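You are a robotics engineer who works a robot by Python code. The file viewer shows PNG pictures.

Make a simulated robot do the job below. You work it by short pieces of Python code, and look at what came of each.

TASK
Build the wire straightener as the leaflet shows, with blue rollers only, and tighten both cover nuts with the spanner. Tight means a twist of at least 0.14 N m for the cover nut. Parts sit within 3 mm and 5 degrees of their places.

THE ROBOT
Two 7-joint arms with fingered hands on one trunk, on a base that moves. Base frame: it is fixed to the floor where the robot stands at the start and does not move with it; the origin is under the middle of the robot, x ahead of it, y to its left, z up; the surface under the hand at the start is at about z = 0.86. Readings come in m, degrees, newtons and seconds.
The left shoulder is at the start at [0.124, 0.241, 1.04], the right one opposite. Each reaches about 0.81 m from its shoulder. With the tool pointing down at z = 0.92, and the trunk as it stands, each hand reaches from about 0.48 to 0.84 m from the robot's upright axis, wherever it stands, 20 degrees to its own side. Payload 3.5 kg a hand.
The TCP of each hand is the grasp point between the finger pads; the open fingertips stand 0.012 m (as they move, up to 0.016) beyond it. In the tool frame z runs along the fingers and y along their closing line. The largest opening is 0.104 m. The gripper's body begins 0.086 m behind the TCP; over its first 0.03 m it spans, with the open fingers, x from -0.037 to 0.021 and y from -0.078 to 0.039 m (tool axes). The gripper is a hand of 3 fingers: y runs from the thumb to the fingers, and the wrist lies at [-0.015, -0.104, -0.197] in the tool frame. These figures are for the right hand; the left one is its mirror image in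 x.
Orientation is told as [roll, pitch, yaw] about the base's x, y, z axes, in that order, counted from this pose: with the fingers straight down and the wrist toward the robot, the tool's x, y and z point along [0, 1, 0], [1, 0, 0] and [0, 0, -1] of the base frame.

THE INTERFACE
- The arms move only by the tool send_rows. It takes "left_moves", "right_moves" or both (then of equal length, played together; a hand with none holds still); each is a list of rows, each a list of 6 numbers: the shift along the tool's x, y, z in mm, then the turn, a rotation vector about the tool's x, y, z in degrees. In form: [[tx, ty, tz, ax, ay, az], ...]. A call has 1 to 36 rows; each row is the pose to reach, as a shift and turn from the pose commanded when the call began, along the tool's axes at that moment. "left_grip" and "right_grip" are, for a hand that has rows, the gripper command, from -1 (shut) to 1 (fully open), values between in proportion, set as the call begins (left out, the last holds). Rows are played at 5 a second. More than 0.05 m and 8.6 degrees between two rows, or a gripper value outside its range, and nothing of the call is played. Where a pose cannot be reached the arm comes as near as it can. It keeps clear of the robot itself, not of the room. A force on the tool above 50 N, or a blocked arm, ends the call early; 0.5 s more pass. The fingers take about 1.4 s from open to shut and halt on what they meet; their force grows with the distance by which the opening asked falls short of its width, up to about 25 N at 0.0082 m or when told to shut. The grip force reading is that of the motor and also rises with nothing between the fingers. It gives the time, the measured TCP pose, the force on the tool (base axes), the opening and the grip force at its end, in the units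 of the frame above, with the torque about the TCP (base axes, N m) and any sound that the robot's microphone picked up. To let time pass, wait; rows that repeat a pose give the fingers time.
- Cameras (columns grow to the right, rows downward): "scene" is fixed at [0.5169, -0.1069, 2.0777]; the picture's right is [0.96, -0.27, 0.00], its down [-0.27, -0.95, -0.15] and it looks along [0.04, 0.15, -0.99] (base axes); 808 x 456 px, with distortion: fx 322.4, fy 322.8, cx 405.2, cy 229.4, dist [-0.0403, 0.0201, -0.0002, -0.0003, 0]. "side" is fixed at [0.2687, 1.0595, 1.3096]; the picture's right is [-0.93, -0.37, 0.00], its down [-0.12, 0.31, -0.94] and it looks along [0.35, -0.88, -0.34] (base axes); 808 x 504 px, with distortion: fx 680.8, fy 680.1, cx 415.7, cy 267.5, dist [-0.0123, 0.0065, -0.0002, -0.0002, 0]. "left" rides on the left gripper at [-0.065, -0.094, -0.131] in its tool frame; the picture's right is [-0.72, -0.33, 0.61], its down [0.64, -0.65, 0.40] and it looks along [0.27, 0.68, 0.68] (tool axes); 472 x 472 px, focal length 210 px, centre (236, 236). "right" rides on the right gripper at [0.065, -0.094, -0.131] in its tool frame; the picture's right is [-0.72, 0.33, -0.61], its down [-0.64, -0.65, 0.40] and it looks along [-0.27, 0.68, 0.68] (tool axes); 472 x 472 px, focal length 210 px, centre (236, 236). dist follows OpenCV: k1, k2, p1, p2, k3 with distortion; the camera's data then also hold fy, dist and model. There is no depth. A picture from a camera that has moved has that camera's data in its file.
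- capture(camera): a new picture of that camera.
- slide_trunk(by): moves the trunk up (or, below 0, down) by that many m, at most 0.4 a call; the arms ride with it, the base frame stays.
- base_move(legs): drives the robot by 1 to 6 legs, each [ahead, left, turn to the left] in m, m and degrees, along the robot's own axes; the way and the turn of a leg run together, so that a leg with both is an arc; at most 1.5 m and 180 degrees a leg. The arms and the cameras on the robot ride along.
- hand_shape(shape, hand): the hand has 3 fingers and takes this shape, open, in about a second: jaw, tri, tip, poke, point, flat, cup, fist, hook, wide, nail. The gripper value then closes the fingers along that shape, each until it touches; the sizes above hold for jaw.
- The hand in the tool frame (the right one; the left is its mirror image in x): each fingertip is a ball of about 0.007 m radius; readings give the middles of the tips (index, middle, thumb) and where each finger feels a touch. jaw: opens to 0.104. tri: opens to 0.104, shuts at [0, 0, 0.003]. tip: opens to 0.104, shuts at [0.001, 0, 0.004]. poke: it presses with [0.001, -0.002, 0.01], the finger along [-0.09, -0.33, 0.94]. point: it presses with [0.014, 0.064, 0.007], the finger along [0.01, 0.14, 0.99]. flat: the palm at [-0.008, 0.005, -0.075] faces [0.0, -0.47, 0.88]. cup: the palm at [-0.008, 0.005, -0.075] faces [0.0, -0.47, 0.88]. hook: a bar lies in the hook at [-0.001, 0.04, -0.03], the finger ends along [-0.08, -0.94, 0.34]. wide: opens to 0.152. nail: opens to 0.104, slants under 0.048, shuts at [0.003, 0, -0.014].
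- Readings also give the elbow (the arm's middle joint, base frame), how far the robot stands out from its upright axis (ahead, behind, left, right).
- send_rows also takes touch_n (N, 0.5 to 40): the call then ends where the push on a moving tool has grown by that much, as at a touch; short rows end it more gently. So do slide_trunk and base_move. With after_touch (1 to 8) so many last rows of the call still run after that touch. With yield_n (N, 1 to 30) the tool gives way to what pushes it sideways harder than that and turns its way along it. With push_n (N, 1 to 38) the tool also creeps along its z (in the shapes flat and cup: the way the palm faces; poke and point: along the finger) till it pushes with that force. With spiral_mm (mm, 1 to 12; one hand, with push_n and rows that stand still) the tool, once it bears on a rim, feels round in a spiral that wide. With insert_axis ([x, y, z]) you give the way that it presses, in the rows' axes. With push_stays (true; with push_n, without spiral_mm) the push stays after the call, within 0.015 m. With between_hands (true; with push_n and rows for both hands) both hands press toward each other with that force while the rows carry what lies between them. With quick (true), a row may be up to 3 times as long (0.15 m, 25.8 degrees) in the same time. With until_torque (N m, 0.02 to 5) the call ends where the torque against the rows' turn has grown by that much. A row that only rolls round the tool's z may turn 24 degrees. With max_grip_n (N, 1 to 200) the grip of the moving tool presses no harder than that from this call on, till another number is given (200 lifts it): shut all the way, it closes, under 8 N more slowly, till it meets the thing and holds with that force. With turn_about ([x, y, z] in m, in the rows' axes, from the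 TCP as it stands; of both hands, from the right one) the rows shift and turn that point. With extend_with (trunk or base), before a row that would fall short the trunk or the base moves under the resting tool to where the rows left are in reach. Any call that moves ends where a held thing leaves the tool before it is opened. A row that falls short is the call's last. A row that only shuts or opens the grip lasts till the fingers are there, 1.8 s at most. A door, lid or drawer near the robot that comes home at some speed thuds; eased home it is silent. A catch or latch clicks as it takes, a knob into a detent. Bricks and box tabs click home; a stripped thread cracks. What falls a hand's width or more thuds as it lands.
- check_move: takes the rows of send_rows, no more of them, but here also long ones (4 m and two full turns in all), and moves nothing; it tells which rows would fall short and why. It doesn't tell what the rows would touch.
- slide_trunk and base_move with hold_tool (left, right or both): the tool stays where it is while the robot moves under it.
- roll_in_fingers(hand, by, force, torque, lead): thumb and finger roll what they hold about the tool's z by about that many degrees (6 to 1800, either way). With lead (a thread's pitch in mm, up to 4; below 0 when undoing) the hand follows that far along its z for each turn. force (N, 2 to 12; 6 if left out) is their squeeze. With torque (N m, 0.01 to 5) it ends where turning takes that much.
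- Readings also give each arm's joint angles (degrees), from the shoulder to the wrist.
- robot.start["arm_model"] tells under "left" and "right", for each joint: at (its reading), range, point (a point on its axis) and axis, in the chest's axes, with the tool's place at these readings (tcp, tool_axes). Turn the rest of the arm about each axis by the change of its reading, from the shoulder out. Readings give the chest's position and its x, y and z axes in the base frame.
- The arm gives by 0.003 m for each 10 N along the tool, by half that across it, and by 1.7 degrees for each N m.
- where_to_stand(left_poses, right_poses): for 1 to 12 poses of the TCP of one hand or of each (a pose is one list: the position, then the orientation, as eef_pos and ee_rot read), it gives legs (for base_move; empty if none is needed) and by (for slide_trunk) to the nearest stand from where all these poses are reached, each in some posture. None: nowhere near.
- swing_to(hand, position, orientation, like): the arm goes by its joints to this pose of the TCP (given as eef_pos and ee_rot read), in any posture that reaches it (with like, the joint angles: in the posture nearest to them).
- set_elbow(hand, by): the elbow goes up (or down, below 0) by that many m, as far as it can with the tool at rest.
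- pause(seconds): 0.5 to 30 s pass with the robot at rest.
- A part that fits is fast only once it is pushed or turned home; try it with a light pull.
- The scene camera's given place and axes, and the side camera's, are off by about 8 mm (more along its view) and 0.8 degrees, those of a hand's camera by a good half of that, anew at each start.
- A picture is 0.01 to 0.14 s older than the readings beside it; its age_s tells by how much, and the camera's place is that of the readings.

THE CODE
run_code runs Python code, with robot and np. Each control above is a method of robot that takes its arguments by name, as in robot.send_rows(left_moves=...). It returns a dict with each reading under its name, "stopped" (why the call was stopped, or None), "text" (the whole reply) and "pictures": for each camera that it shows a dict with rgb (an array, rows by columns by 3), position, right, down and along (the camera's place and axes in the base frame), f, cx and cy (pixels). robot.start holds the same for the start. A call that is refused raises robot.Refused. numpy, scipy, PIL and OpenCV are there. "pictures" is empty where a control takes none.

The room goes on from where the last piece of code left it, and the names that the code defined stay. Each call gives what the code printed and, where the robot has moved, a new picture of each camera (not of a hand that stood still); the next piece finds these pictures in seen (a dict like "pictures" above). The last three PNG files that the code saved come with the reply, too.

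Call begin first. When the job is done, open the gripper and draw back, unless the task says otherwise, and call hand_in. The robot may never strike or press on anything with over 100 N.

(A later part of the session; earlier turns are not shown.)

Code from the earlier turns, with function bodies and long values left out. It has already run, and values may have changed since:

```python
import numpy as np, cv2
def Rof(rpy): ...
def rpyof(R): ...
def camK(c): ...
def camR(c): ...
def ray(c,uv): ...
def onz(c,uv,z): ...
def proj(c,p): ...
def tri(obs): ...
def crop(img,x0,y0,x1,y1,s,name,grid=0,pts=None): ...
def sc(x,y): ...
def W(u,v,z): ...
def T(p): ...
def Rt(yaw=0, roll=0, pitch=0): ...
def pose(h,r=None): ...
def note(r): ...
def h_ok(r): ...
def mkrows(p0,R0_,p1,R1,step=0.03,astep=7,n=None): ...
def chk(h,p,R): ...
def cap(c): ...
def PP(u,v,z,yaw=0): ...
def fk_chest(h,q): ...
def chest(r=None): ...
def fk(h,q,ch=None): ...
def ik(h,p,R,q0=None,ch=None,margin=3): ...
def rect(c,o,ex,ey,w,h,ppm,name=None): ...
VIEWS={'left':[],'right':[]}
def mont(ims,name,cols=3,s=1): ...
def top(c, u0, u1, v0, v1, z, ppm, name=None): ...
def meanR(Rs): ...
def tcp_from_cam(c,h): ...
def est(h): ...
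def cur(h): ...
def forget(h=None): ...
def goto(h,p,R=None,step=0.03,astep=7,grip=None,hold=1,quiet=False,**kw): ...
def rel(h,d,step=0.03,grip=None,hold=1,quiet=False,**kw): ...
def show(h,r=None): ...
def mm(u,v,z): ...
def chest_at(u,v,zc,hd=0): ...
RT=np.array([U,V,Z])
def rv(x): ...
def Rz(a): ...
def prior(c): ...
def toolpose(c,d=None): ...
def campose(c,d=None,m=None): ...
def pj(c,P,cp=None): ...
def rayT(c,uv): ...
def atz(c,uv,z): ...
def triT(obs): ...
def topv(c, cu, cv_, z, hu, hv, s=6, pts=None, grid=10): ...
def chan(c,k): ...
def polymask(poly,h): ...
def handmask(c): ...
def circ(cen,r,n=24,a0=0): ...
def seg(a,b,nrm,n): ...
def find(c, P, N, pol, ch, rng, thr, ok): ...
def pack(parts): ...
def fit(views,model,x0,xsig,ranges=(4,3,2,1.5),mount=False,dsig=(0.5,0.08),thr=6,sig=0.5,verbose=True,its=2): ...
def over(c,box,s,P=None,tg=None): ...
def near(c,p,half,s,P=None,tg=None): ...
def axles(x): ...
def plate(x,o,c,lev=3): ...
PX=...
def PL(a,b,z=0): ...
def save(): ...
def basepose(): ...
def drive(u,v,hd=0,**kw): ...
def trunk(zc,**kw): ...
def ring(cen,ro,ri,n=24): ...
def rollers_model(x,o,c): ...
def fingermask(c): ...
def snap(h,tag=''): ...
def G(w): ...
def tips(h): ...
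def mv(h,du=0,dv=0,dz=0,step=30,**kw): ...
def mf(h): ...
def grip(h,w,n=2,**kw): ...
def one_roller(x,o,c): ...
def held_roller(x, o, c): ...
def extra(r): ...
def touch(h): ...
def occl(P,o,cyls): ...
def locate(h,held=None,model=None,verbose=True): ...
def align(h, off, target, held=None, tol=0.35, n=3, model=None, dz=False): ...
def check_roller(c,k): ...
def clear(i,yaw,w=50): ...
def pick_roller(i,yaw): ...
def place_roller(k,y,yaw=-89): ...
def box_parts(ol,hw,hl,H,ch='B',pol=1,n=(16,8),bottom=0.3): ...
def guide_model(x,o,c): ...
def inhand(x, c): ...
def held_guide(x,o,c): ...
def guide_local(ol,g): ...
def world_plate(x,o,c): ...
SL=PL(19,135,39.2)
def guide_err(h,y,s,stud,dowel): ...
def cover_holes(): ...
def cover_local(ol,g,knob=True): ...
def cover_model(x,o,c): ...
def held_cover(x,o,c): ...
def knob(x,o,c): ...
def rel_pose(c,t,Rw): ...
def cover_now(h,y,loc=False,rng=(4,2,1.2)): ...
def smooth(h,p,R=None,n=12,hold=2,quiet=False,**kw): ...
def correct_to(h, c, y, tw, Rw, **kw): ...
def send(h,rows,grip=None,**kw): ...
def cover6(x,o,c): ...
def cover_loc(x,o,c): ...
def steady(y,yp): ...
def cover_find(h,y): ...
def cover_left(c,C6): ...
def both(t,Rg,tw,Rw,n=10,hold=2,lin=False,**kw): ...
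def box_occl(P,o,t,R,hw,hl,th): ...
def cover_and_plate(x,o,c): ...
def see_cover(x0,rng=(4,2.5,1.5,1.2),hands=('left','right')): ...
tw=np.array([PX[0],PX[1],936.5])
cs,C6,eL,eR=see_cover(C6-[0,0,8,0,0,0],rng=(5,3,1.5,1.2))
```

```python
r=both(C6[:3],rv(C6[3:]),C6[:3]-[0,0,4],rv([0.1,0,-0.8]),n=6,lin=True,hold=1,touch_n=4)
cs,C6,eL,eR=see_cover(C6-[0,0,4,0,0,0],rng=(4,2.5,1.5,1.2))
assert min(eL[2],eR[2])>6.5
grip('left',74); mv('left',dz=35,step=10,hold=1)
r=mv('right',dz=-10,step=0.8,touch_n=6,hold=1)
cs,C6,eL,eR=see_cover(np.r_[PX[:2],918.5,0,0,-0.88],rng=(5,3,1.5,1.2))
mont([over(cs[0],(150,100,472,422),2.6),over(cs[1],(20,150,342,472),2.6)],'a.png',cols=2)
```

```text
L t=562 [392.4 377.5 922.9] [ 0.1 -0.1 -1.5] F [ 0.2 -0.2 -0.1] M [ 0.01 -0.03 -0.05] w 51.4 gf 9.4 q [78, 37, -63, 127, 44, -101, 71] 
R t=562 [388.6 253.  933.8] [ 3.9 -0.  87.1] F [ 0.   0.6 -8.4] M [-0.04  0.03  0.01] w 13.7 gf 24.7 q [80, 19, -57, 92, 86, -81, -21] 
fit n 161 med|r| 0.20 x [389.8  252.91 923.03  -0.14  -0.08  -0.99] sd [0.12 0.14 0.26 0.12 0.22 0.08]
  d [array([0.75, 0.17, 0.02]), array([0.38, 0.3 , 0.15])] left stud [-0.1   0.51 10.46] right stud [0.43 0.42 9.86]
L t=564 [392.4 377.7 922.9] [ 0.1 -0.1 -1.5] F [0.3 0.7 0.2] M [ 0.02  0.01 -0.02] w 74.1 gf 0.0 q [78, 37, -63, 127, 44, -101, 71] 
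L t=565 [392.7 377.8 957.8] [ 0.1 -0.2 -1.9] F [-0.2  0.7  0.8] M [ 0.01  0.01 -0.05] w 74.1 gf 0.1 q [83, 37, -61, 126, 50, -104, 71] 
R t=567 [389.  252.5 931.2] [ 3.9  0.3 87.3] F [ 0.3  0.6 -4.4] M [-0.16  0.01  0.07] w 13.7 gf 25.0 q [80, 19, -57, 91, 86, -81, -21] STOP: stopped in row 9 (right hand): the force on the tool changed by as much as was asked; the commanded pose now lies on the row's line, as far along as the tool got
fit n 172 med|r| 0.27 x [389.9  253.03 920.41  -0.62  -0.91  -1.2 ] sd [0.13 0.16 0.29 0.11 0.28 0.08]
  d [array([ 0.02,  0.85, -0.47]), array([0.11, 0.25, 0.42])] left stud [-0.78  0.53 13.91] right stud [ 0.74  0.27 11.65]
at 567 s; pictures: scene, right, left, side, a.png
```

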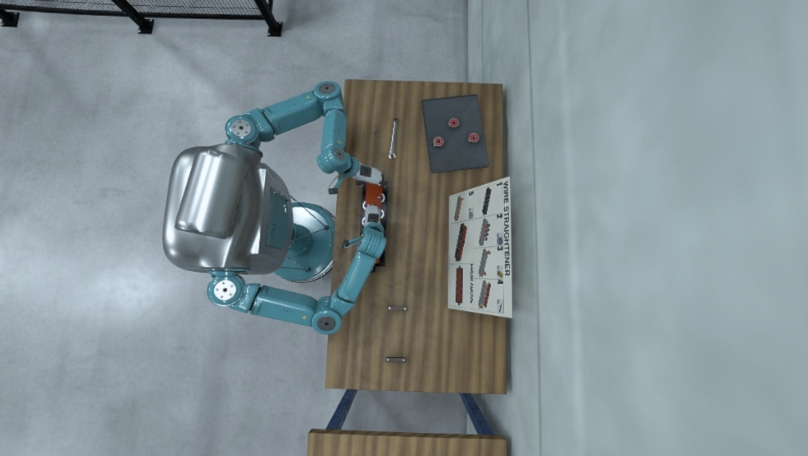

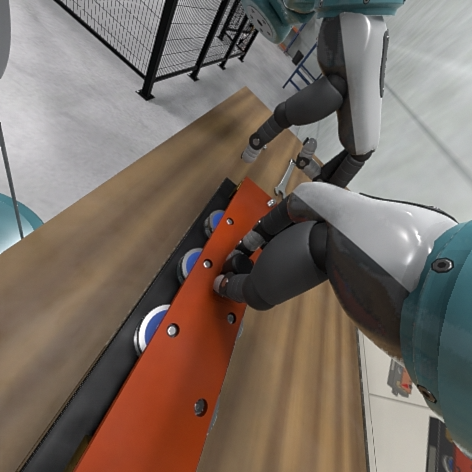

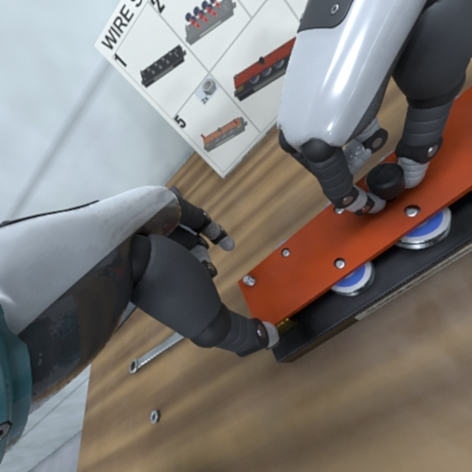

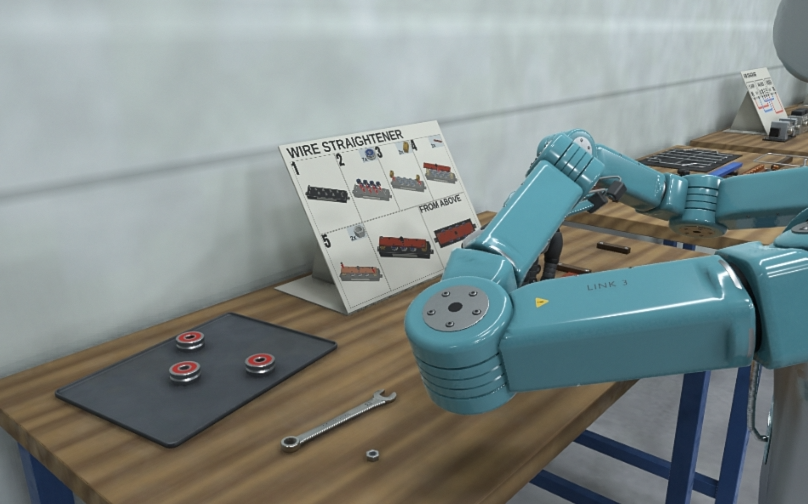

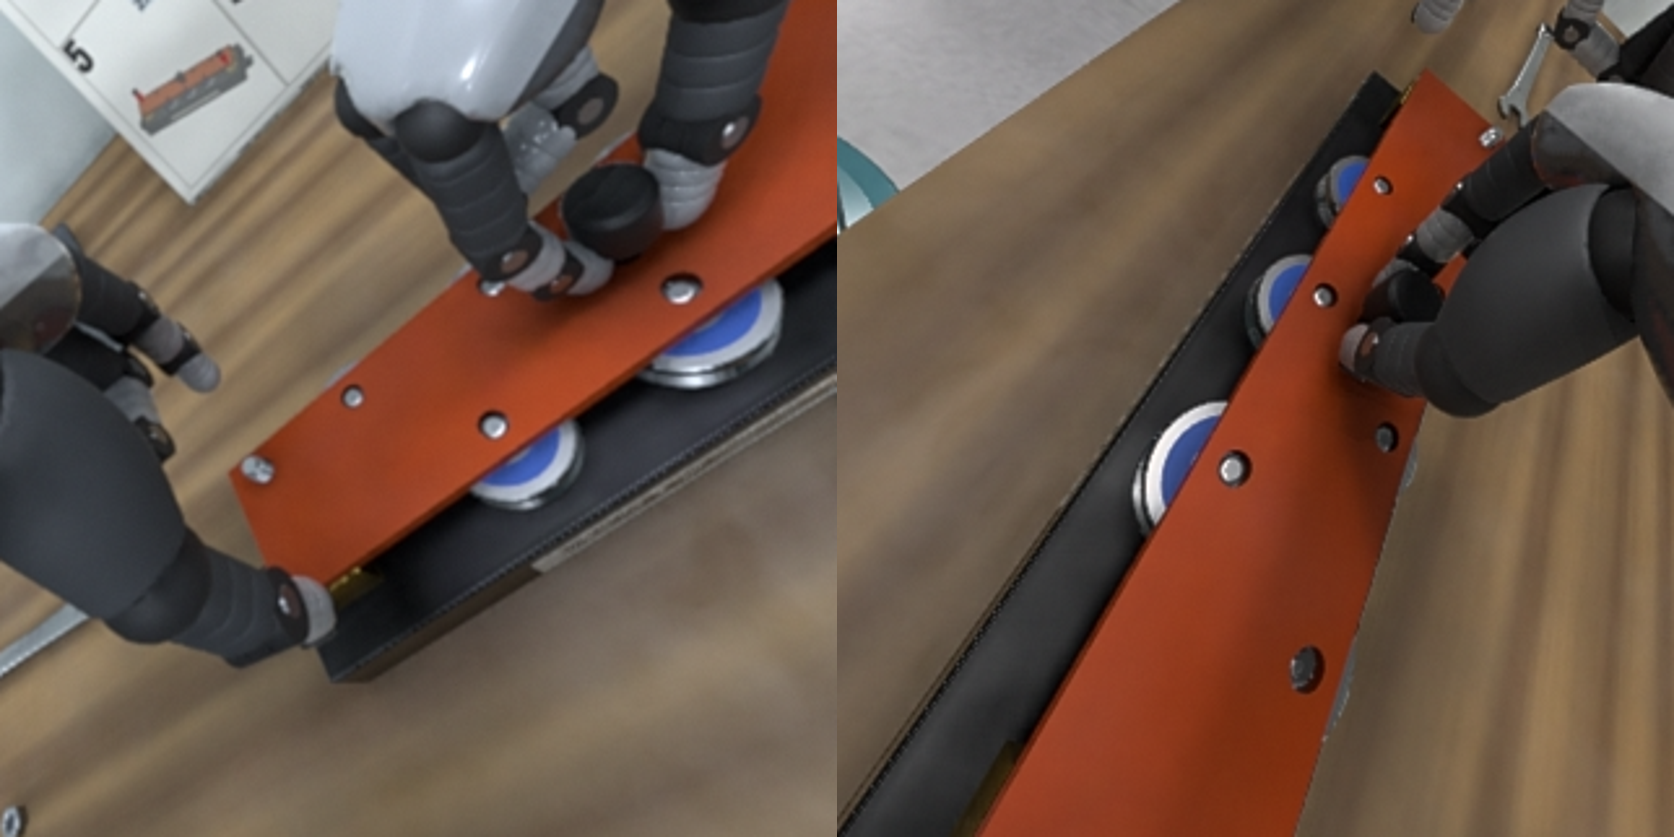

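```python
r=mv('right',dz=-5,step=0.6,touch_n=8,hold=1); print(mf('right'))
cs,C6,eL,eR=see_cover(np.r_[PX[:2],918.5,0,0,-0.88],rng=(3,1.5,1.2))
grip('right',36); mv('right',dz=50,step=8,hold=2)
mv('left',dz=30,dv=40,hold=2)
cs,C6,eL,eR=see_cover(np.r_[PX[:2],918.5,0,0,-0.88],rng=(3,1.5,1.2))
mont([over(cs[0],(150,100,472,422),2.6),over(cs[1],(20,150,342,472),2.6)],'a.png',cols=2)
```

```text
R t=569 [389.  252.5 931.1] [ 4.   0.2 87.2] F [-0.3 -0.1 -4.1] M [-0.14  0.03  0.03] w 13.7 gf 25.5 q [80, 19, -57, 91, 86, -81, -21] STOP: stopped in row 7 (right hand): the force on the tool changed by as much as was asked; the commanded pose now lies on the row's line, as far along as the tool got
[-0.29 -0.09 -4.1 ]
fit n 156 med|r| 0.25 x [389.94 253.17 920.27  -0.62  -0.27  -1.1 ] sd [0.14 0.17 0.31 0.12 0.3  0.08]
  d [array([ 0.06,  0.78, -0.59]), array([0.07, 0.35, 0.42])] left stud [-0.54  0.35 14.28] right stud [ 0.54  0.17 11.56]
R t=571 [389.6 253.9 931.4] [ 3.9 -0.  87.2] F [-0.3 -0.4  1.9] M [-0.06 -0.04  0.01] w 40.0 gf 10.2 q [80, 18, -57, 91, 86, -81, -21] 
R t=574 [389.3 252.8 980.9] [ 3.9 -0.1 87.2] F [0.  0.2 0.2] M [ 0.01 -0.02 -0.03] w 36.9 gf 0.0 q [85, 17, -55, 90, 89, -85, -18] 
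L t=575 [393.1 417.  985.9] [ 0.1 -0.2 -1.9] F [-0.5  0.2 -0.1] M [ 0.    0.   -0.01] w 74.1 gf 0.0 q [88, 45, -59, 127, 57, -101, 68] 
fit n 253 med|r| 0.33 x [390.07 253.19 918.     0.02   0.    -0.97] sd [0.14 0.13 0.31 0.13 0.3  0.07]
  d [array([0.21, 0.78, 1.03]), array([-0.33, -0.04, -0.17])] left stud [-0.32  0.21 15.15] right stud [ 0.11  0.14 15.22]
at 575 s; pictures: scene, right, left, side, a.png
```

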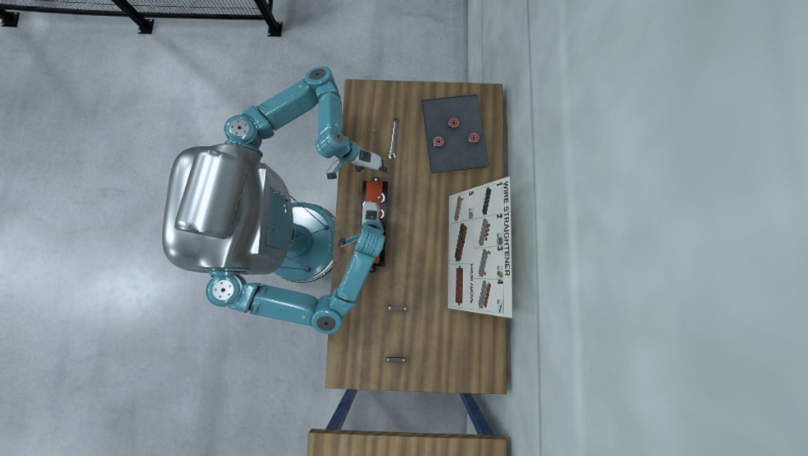

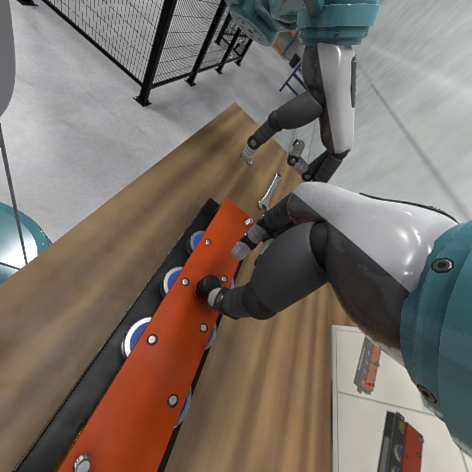

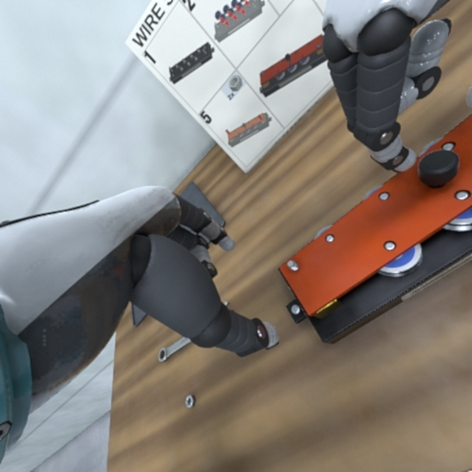

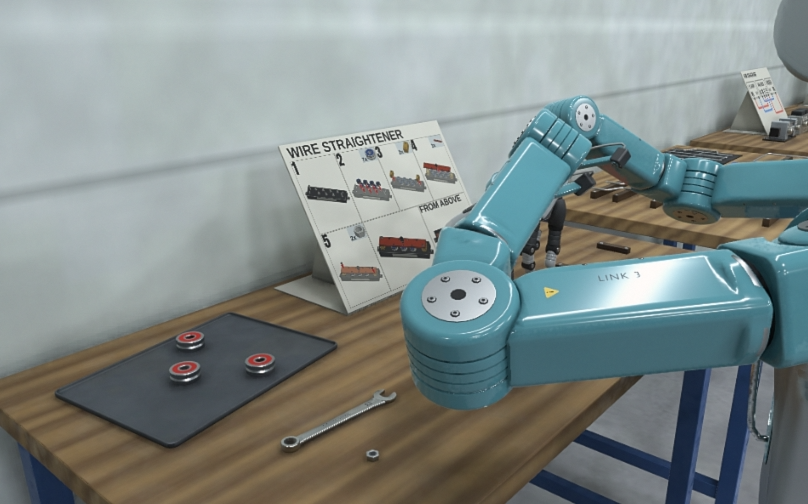

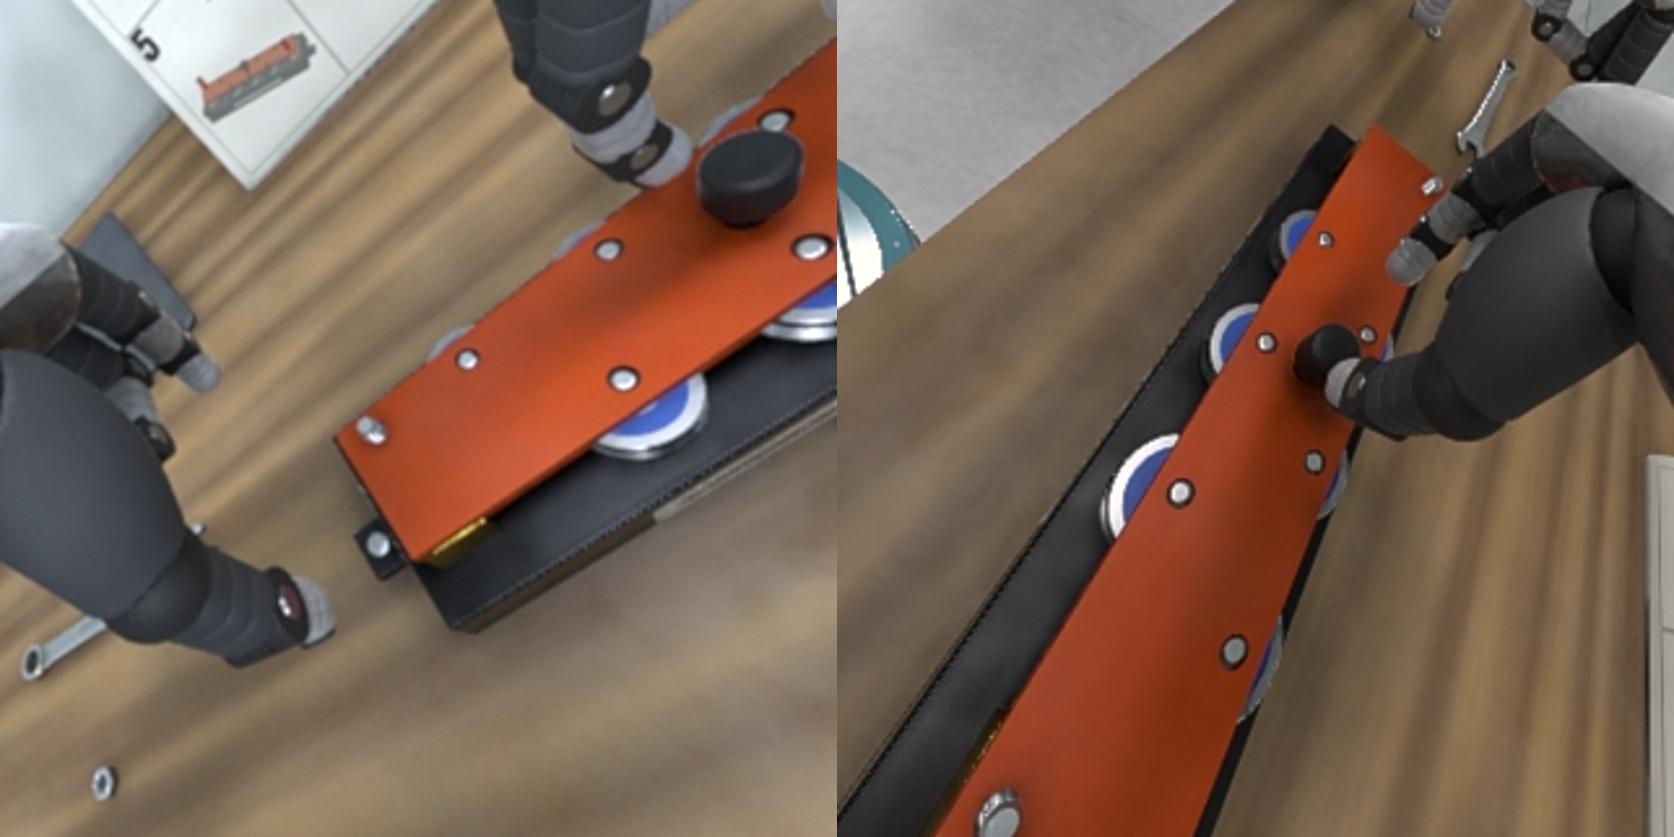

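```python
CP=np.r_[PX[:2],918.0,0,0,PX[3]]
goto('right',mm(400,60,1010),Rt(60),step=0.03,quiet=True)
goto('left',mm(400,600,1010),Rt(-40),step=0.03,quiet=True)
drive(-0.14,0.27,0); trunk(1.17)
for h in ('left','right'):
    note(robot.hand_shape(shape='nail',hand=h)); grip(h,23,max_grip_n=5); print(tips(h))
NV={}
for h,(u,v),ys in (('right',(293,-20),(40,70)),('left',(372,627),(-30,-60))):
    NV[h]=[]
    for yw,z in zip(ys,(930,895)):
        print(np.round(ik(h,mm(u,v,865),Rt(yw))[0]),chk(h,mm(u,v,z),Rt(yw)).split('\n')[0])
        goto(h,mm(u,v,z),Rt(yw),step=0.02,hold=2); NV[h].append(snap(h))
mont([topv(c,293,-20,866.5,20,20,12,grid=5) for c in NV['right']]+[NV['right'][1]]+[topv(c,372,627,866.5,20,20,12,grid=5) for c in NV['left']]+[NV['left'][1]],'a.png',cols=3)
```

```text
base [-0.139  0.266 -0.5  ] chest [-0.065  0.269  1.121]  
chest [-0.08   0.269  1.169]  
L t=585 [ 360.7  619.1 1057.3] [ -0.1  -0.1 -40.2] F [-0.2 -0.1 -0.3] M [-0.   -0.02 -0.02] w 23.6 gf 0.0 q [63, 66, -25, 102, 90, -86, -11] 
[[-1.5, 19.0, -14.1], [8.7, -5.1, -46.8], [-1.1, -18.9, -15.2]]
R t=588 [ 362.5   78.2 1059.2] [-0.1 -0.6 60.1] F [0.2 0.4 0.1] M [ 0.01 -0.02 -0.01] w 24.3 gf 0.0 q [73, 43, -36, 105, 85, -90, -9] 
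[[2.0, 19.3, -13.6], [-9.4, -4.5, -46.6], [2.1, -19.9, -15.4]]
[ 40.  77. -47. 123.  71. -47.   2.] every row is in reach
R t=591 [293.7 -22.  928.4] [ 0.1  0.  40.2] F [-0.2  1.1  0.5] M [ 0.   -0.01  0.01] w 24.2 gf 0.1 q [35, 75, -27, 125, 78, -59, 0] 
[ 34.  65. -30. 110.  93. -67. -44.] every row is in reach
R t=592 [291.2 -19.9 894.6] [-0.  -0.2 69.9] F [-1.3 -0.5 -0.9] M [-0.01 -0.03  0.  ] w 24.2 gf 0.2 q [37, 67, -30, 111, 95, -68, -41] 
[ 30.  62. -20. 103.  71. -62. -10.] every row is in reach
L t=594 [371.3 627.2 930.4] [ -0.1   0.4 -30.2] F [-0.3 -0.8 -0.5] M [-0.01 -0.01  0.  ] w 23.3 gf 0.0 q [42, 69, -28, 105, 78, -64, -4] 
[ 44.  60. -31.  87.  93. -71. -50.] every row is in reach
L t=596 [371.  626.9 897. ] [  0.   -0.4 -60.2] F [0.5 0.1 0. ] M [-0.01  0.01  0.03] w 23.3 gf 0.0 q [46, 61, -29, 89, 94, -74, -48]
at 596 s; pictures: scene, right, left, side, a.png
```

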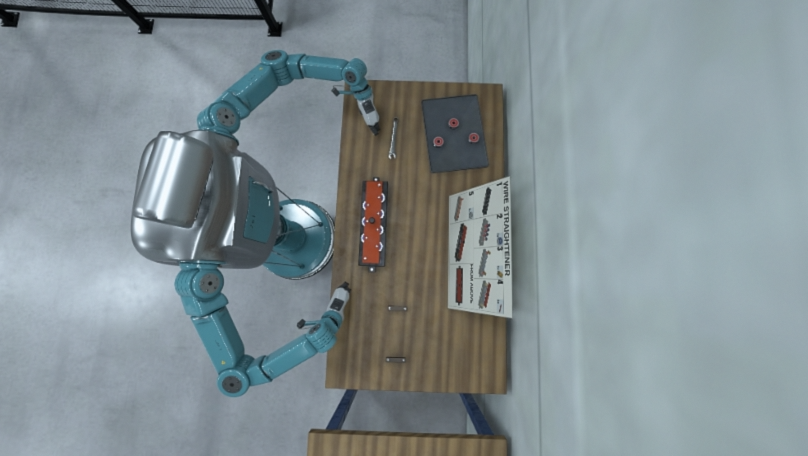

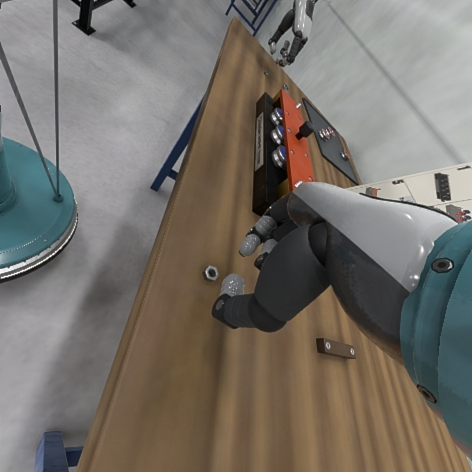

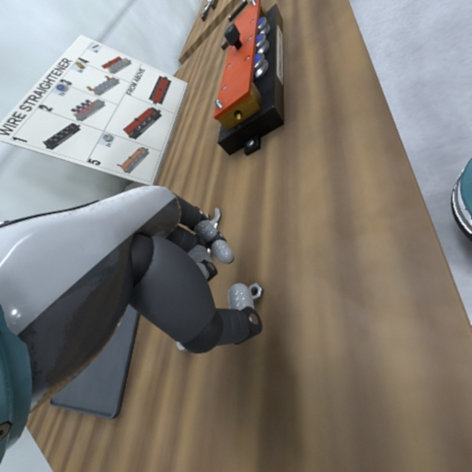

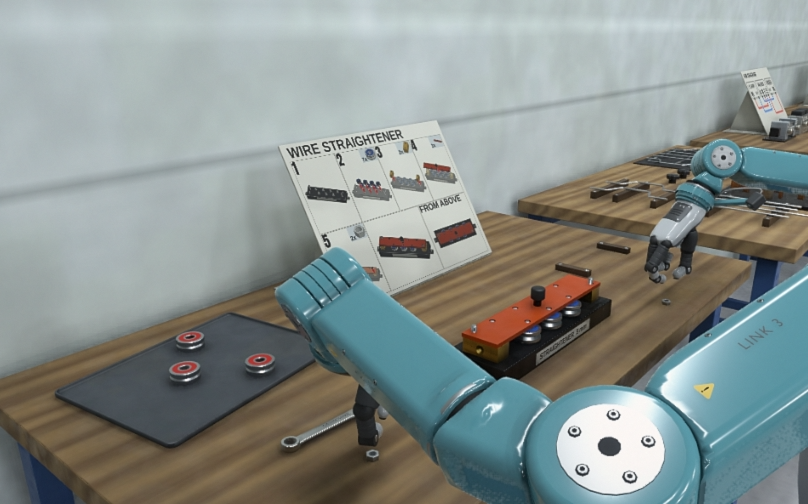

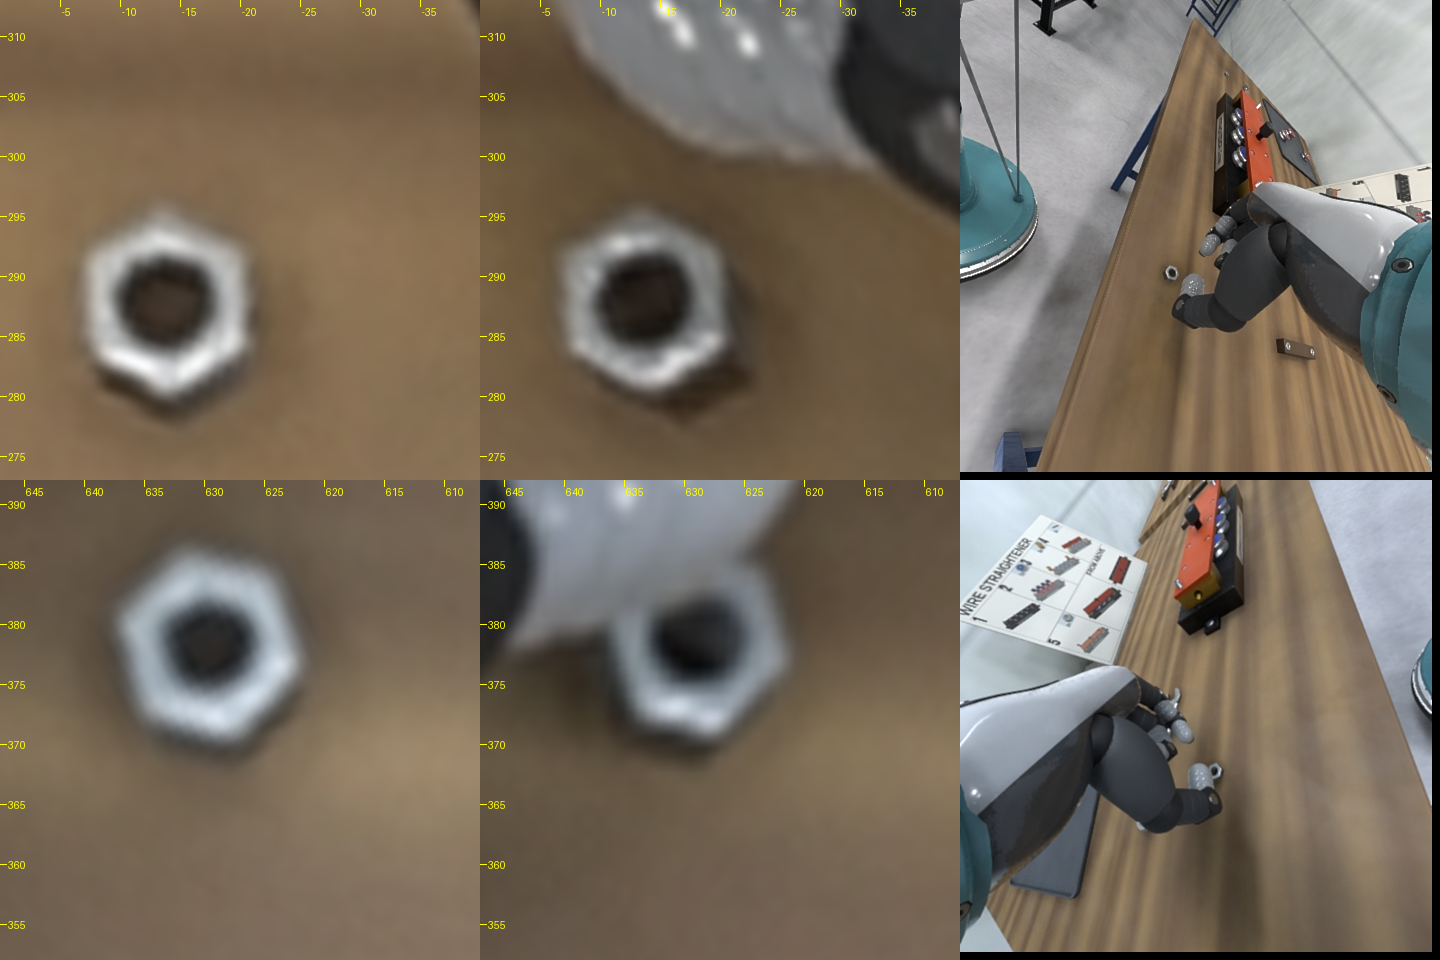

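```python
lib12=r'''
def nut_local(ol,af=6.5,rh=3.9,pol=-1):
    parts=[]
    for k in range(6):
        n=Rz(60*k)[:,0]; t=Rz(60*k)[:,1]; P,N=seg(n*af-t*2.6,n*af+t*2.6,n,4); parts.append((P,N,pol,'B',True,1.))
    P,N=circ([0,0,0],rh,16); parts.append((P,N,1,'g',True,1.))
    return pack(parts)
def nut_model(x,o,c):
    R=Rz(x[3]); P,N,pol,ch,ok,w=nut_local(None,x[4],x[5]); return P@R.T+x[:3],N@R.T,pol,ch,ok,w
def held_nut(x,o,c):
    t,R=inhand(x,c); P,N,pol,ch,ok,w=nut_local(None,6.7,3.9); return P@R.T+t,N@R.T,pol,ch,ok,w
'''
open('lib12.py','w').write(lib12); exec(lib12)
NR=fit(NV['right']+VIEWS['right'][16:18],nut_model,[288,-13.7,866.5,92,6.5,3.9],[2,2,2,6,1,1],ranges=(2,1.5,1.2),thr=6,dsig=(0.4,0.05))
NL=fit(NV['left'][:1]+[VIEWS['left'][14]],nut_model,[378.5,629.6,866.5,-70.7,6.5,3.9],[2,2,0,6,1,1],ranges=(2,1.5,1.2),thr=6,dsig=(0.4,0.05))
goto('left',mm(400,600,1000),Rt(-50),quiet=True)
h='right'; tp=np.array(tips(h)); mid=(tp[0]+tp[2])/2; print(mid)
yw=NR[3]; t=NR[:3]-RT@Rt(yw)@np.array([2.1,-0.3,0])
goto(h,mm(t[0],t[1],880),Rt(yw),step=0.01,hold=2)
def nut_rel(h,N0):
    c=snap(h); c['mask']=np.zeros((472,472),bool)
    x=fit([c],nut_model,N0,[3,3,0,4,0,0],ranges=(2.5,1.5,1.2),thr=6,dsig=None,verbose=False); p,R=toolpose(c)
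    print('  nut in tool',np.round(R.T@(x[:3]-p),2),'turn',round(x[3],1),'n',fit.n,round(fit.med,2)); return c,x,p,R
c,x,p,R=nut_rel(h,NR)
mont([near(c,x[:3],30,12,nut_model(x,None,c)[0],c['last'][0])],'a.png',cols=1)
```

```text
fit n 160 med|r| 0.13 x [287.78 -13.84 866.44  91.36   6.49   4.15] sd [0.26 0.22 0.59 1.86 0.05 0.06]
fit n 60 med|r| 0.09 x [378.11 629.2  866.5  -73.45   6.93   3.75] sd [0.34 0.35 3.23 0.1  0.12]
[  2.05  -0.3  -14.5 ]
R t=598 [289.4 -14.3 879.8] [-0.2  0.  91. ] F [ 0.1 -0.2  0.4] M [ 0.03 -0.01 -0.01] w 24.2 gf 0.1 q [43, 59, -34, 102, 99, -82, -62] 
  nut in tool [ 1.88  0.   13.16] turn 91.3 n 34 0.13
at 598 s; pictures: scene, right, left, side, a.png
```

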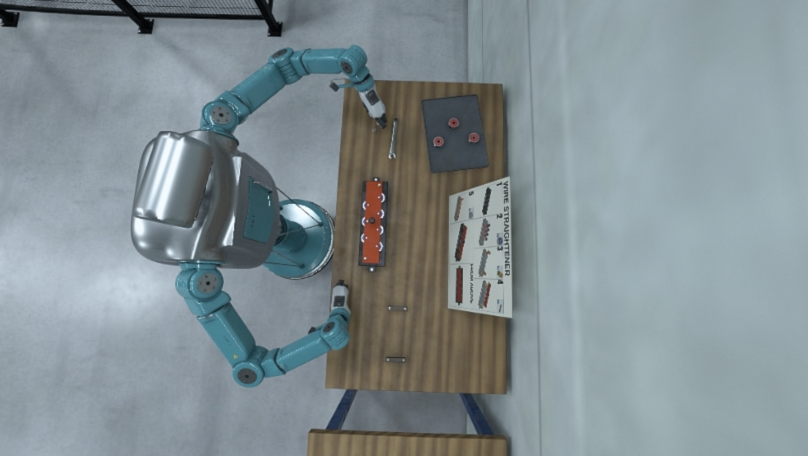

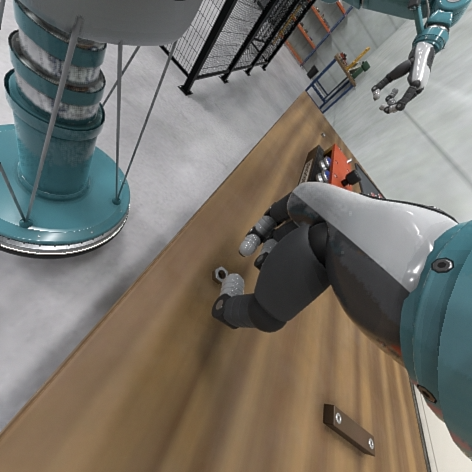

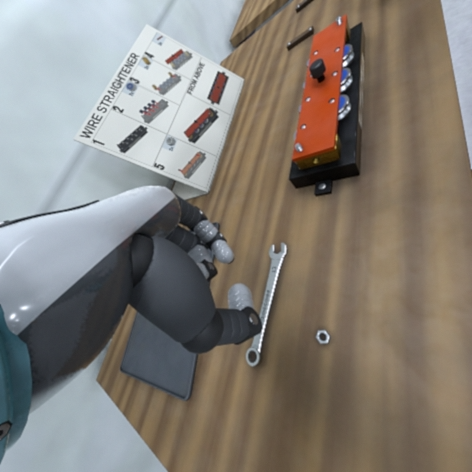

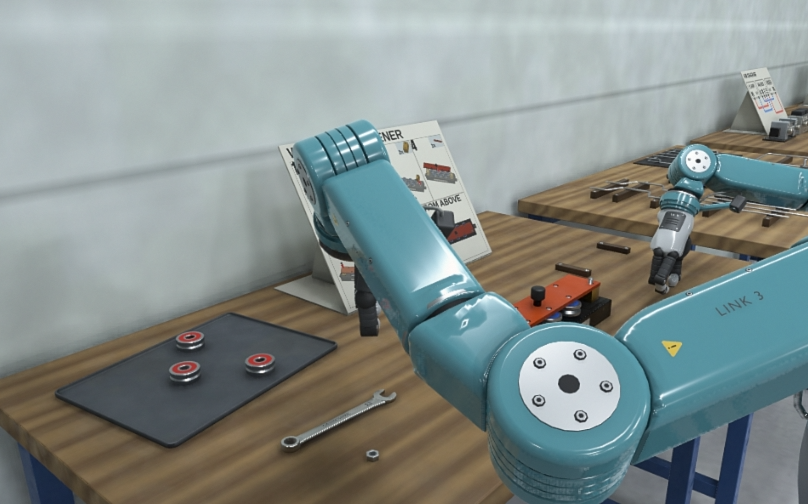

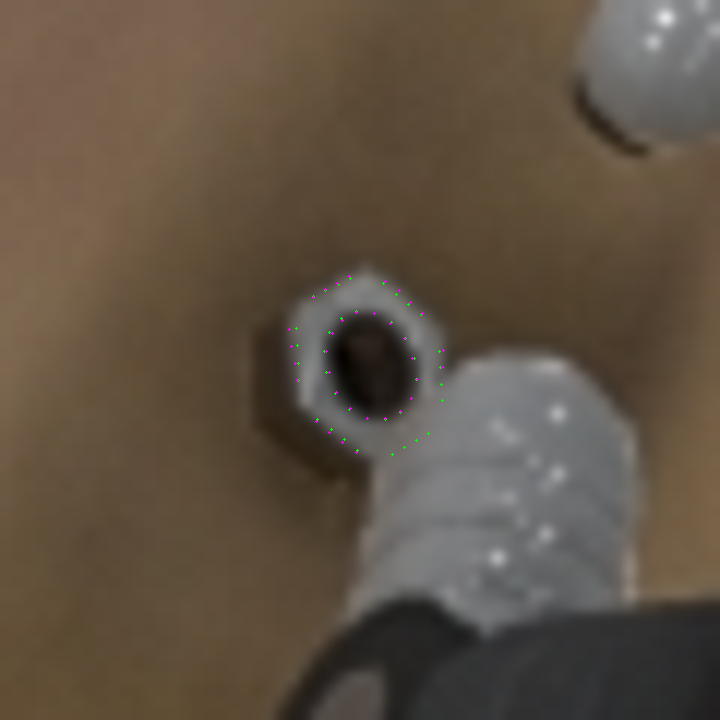

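```python
mv(h,dz=-19,step=4,touch_n=3,hold=2)
c,x,p,R=nut_rel(h,NR); o=R.T@(x[:3]-p)
if np.linalg.norm(o[:2]-[2.2,-0.3])>0.7: send(h,[[o[0]-2.2,o[1]+0.3,0,0,0,0]]*3); c,x,p,R=nut_rel(h,NR)
r=send(h,[[0]*6]*10,push_n=3); show(h); print(mf(h),touch(h),tips(h))
c0,x,p,R=nut_rel(h,NR)
mont([near(c0,x[:3],30,12,nut_model(x,None,c0)[0])],'a.png',cols=1)
```

```text
R t=600 [289.1 -13.9 860.5] [-0.2  0.  91. ] F [0.2 0.4 0.7] M [-0.01  0.03 -0.06] w 24.2 gf 0.0 q [41, 58, -34, 101, 97, -80, -64] 
  nut in tool [ 1.74 -0.39 -6.62] turn 91.5 n 33 0.2
R t=602 [289.1 -13.3 853.7] [-0.2 -0.1 91. ] F [-0.2  1.3  6.2] M [0.07 0.01 0.02] w 21.9 gf 0.0 q [41, 58, -34, 100, 97, -79, -65] 
[-0.01  0.13  1.75] ['right_touch: [[0.0062, 0.0137, -0.0074], -, [0.0026, -0.0187, -0.0072]]'] [[1.9, 17.8, -14.9], [-9.4, -4.5, -46.6], [3.5, -19.8, -15.1]]
  nut in tool [  1.52  -0.73 -12.74] turn 91.1 n 36 0.11
at 602 s; pictures: scene, right, side, a.png
```

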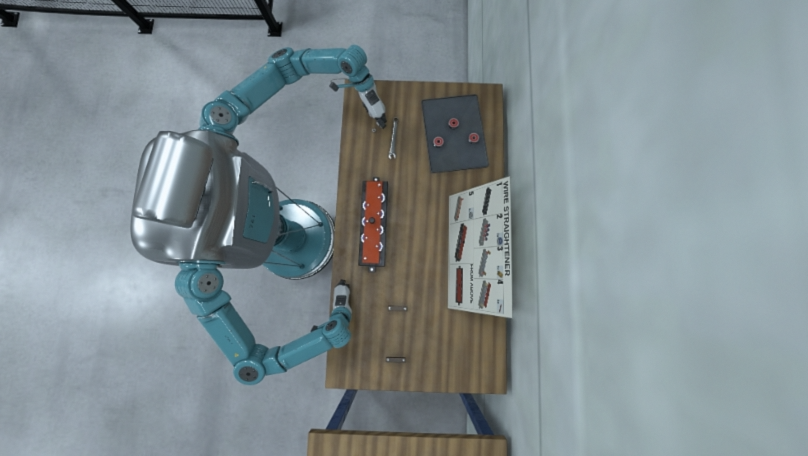

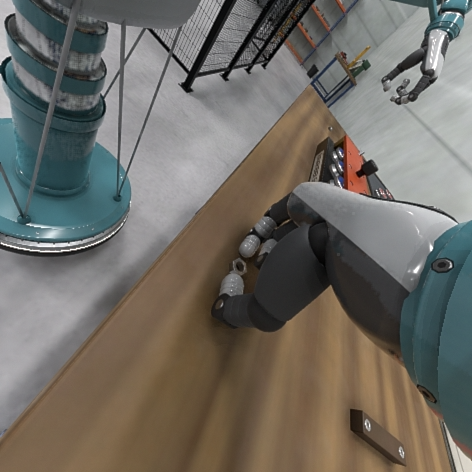

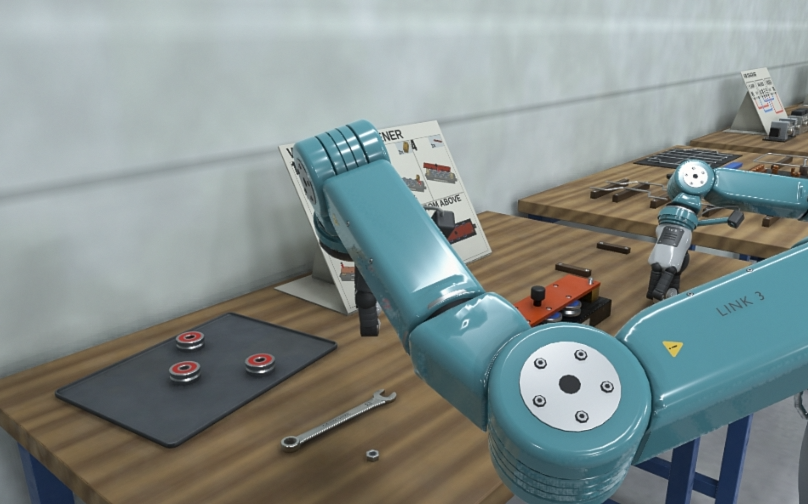

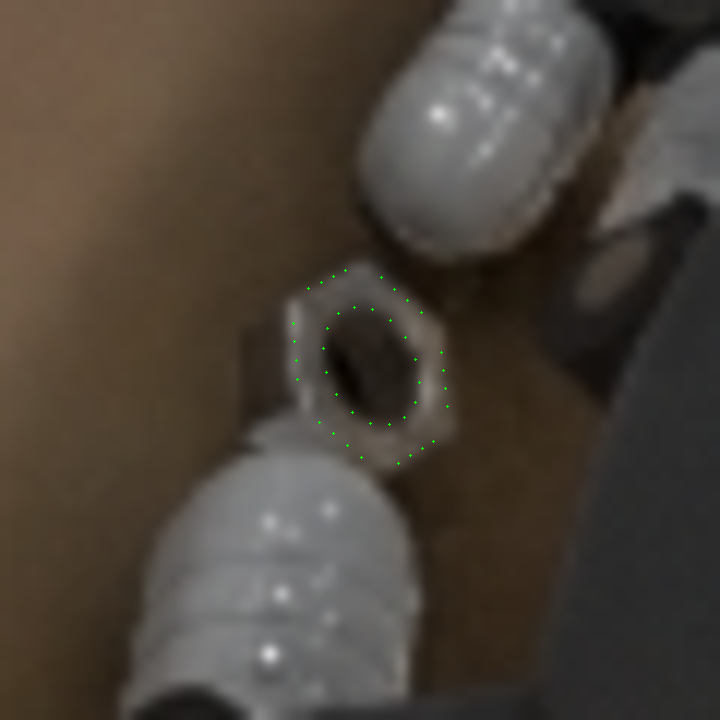

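```python
send(h,[[0,0,-2.5,0,0,0],[-1.1,-0.3,-2.5,0,0,0],[-1.1,-0.3,-2.5,0,0,0],[-1.1,-0.3,-1.5,0,0,0]])
r=send(h,[[0]*6]*6,push_n=3); c0,x,p,R=nut_rel(h,NR)
r=send(h,[[0]*6]*8,grip=-1,push_n=3,max_grip_n=5); show(h); print(touch(h),tips(h))
c1,x,p,R=nut_rel(h,NR); o1=R.T@(x[:3]-p)
mv(h,dz=32,step=8,hold=2); print(touch(h),tips(h))
c2=snap(h); c2['mask']=np.zeros((472,472),bool)
y=fit([c2],held_nut,np.r_[o1,0,0,0],[2,2,.5,5,5,6],ranges=(2.5,1.5,1.2),thr=6,dsig=None,sig=0.3)
mont([near(c1,x[:3],30,12,nut_model(x,None,c1)[0]),near(c2,inhand(y,c2)[0],30,12,held_nut(y,None,c2)[0],c2['last'][0])],'a.png',cols=2)
```

```text
nut in tool [  3.31  -0.63 -13.42] turn 91.2 n 35 0.13
R t=607 [290.9 -14.8 853.8] [-0.2  0.  91. ] F [0.  0.3 2.8] M [0.03 0.01 0.02] w 9.1 gf 5.2 q [41, 58, -34, 100, 97, -80, -65] 
['right_touch: [[0.0028, 0.0077, -0.01], -, [0.002, -0.0082, -0.0132]]'] [[3.7, 11.0, -14.4], [-9.4, -3.0, -56.1], [3.1, -12.8, -14.7]]
  nut in tool [  3.33  -0.64 -12.46] turn 91.4 n 26 0.38
R t=608 [290.4 -15.6 883.5] [-0.2  0.1 91. ] F [-0.6 -0.1 -0.1] M [-0.02 -0.02  0.  ] w 9.0 gf 5.1 q [44, 59, -33, 102, 99, -82, -62] 
['right_touch: [[0.0024, 0.005, -0.011], -, [0.0019, -0.0079, -0.0123]]'] [[3.7, 11.0, -14.4], [-9.4, -3.0, -56.1], [3.1, -12.8, -14.7]]
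fit n 18 med|r| 0.59 x [  4.2   -0.49 -12.4   -4.78   3.77   0.47] sd [0.28 0.44 0.48 3.51 2.61 4.48]
at 608 s; pictures: scene, right, side, a.png
```

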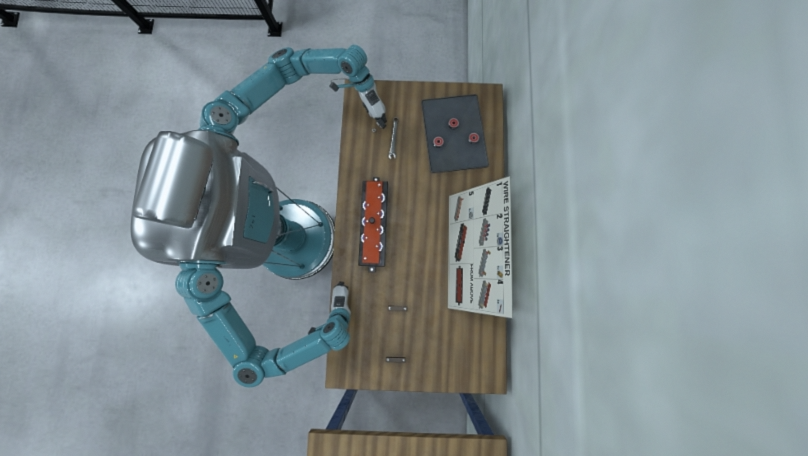

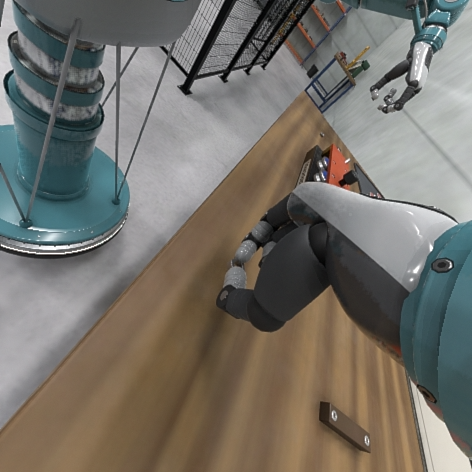

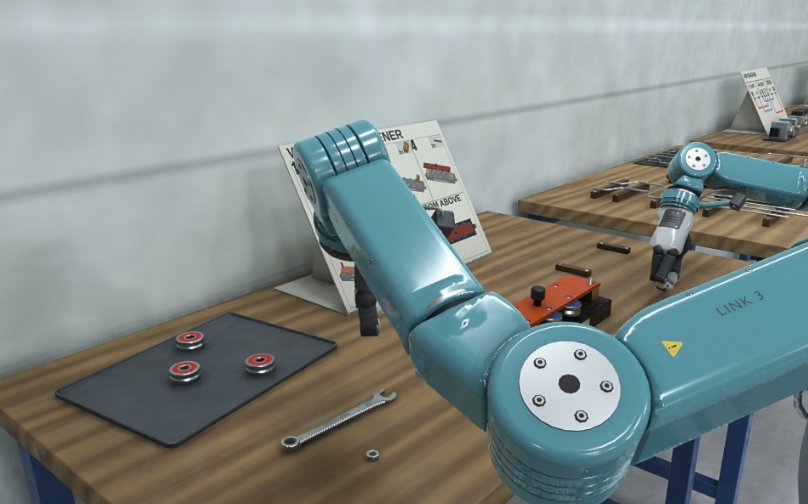

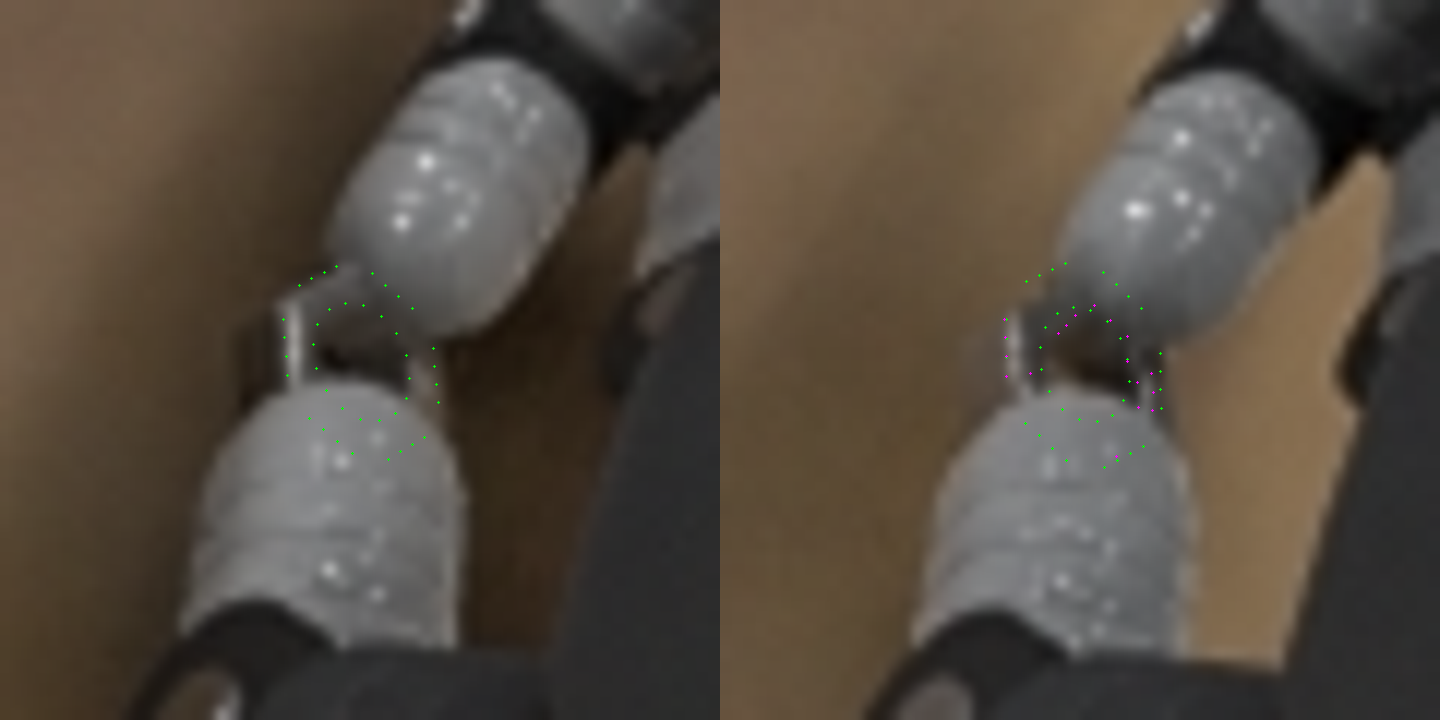

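```python
mv('right',dz=90,quiet=True)
print(chk('right',mm(345,250,1058),Rt(20)).split('\n')[0])
goto('right',mm(345,150,1058),Rt(20),step=0.03,quiet=True); goto('right',mm(345,250,1058),Rt(20),hold=2)
print(chk('left',mm(455,320,1000),Rt(-85)).split('\n')[0])
goto('left',mm(470,450,1000),Rt(-85),quiet=True); goto('left',mm(455,335,1000),Rt(-85),step=0.015,hold=2)
cl=snap('left'); cr=snap('right'); p,R=toolpose(cr); y=np.array([3.3,-1,-12.5,0,0,0])
def nut_wire(t,R):
    P=[]
    for z in (0,-6.5):
        for k in range(6):
            a=Rz(60*k+30)@[7.5,0,0]; b=Rz(60*k+90)@[7.5,0,0]; P+=[a+(b-a)*f+[0,0,z] for f in (0,.25,.5,.75)]
    return np.array(P)@R.T+t
Pn=nut_wire(*inhand(y,cr))
mont([near(cl,inhand(y,cr)[0],30,12),near(cl,inhand(y,cr)[0],30,12,Pn),near(cr,inhand(y,cr)[0],30,12),near(cr,inhand(y,cr)[0],30,12,Pn)],'a.png',cols=2)
```

```text
every row is in reach
R t=614 [ 345.1  251.6 1055.8] [ 0.1  0.3 20.4] F [-0.1 -0.9  0. ] M [ 0.02 -0.05  0.  ] w 7.2 gf 4.5 q [87, 18, -59, 112, 54, -101, 57] 
every row is in reach
L t=618 [ 454.8  335.9 1001.7] [ -0.1  -0.1 -84.9] F [ 0.3  0.1 -0.1] M [-0.01 -0.01  0.  ] w 23.3 gf 0.0 q [82, 15, -46, 62, 83, -88, -45]
at 618 s; pictures: scene, right, left, side, a.png
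```

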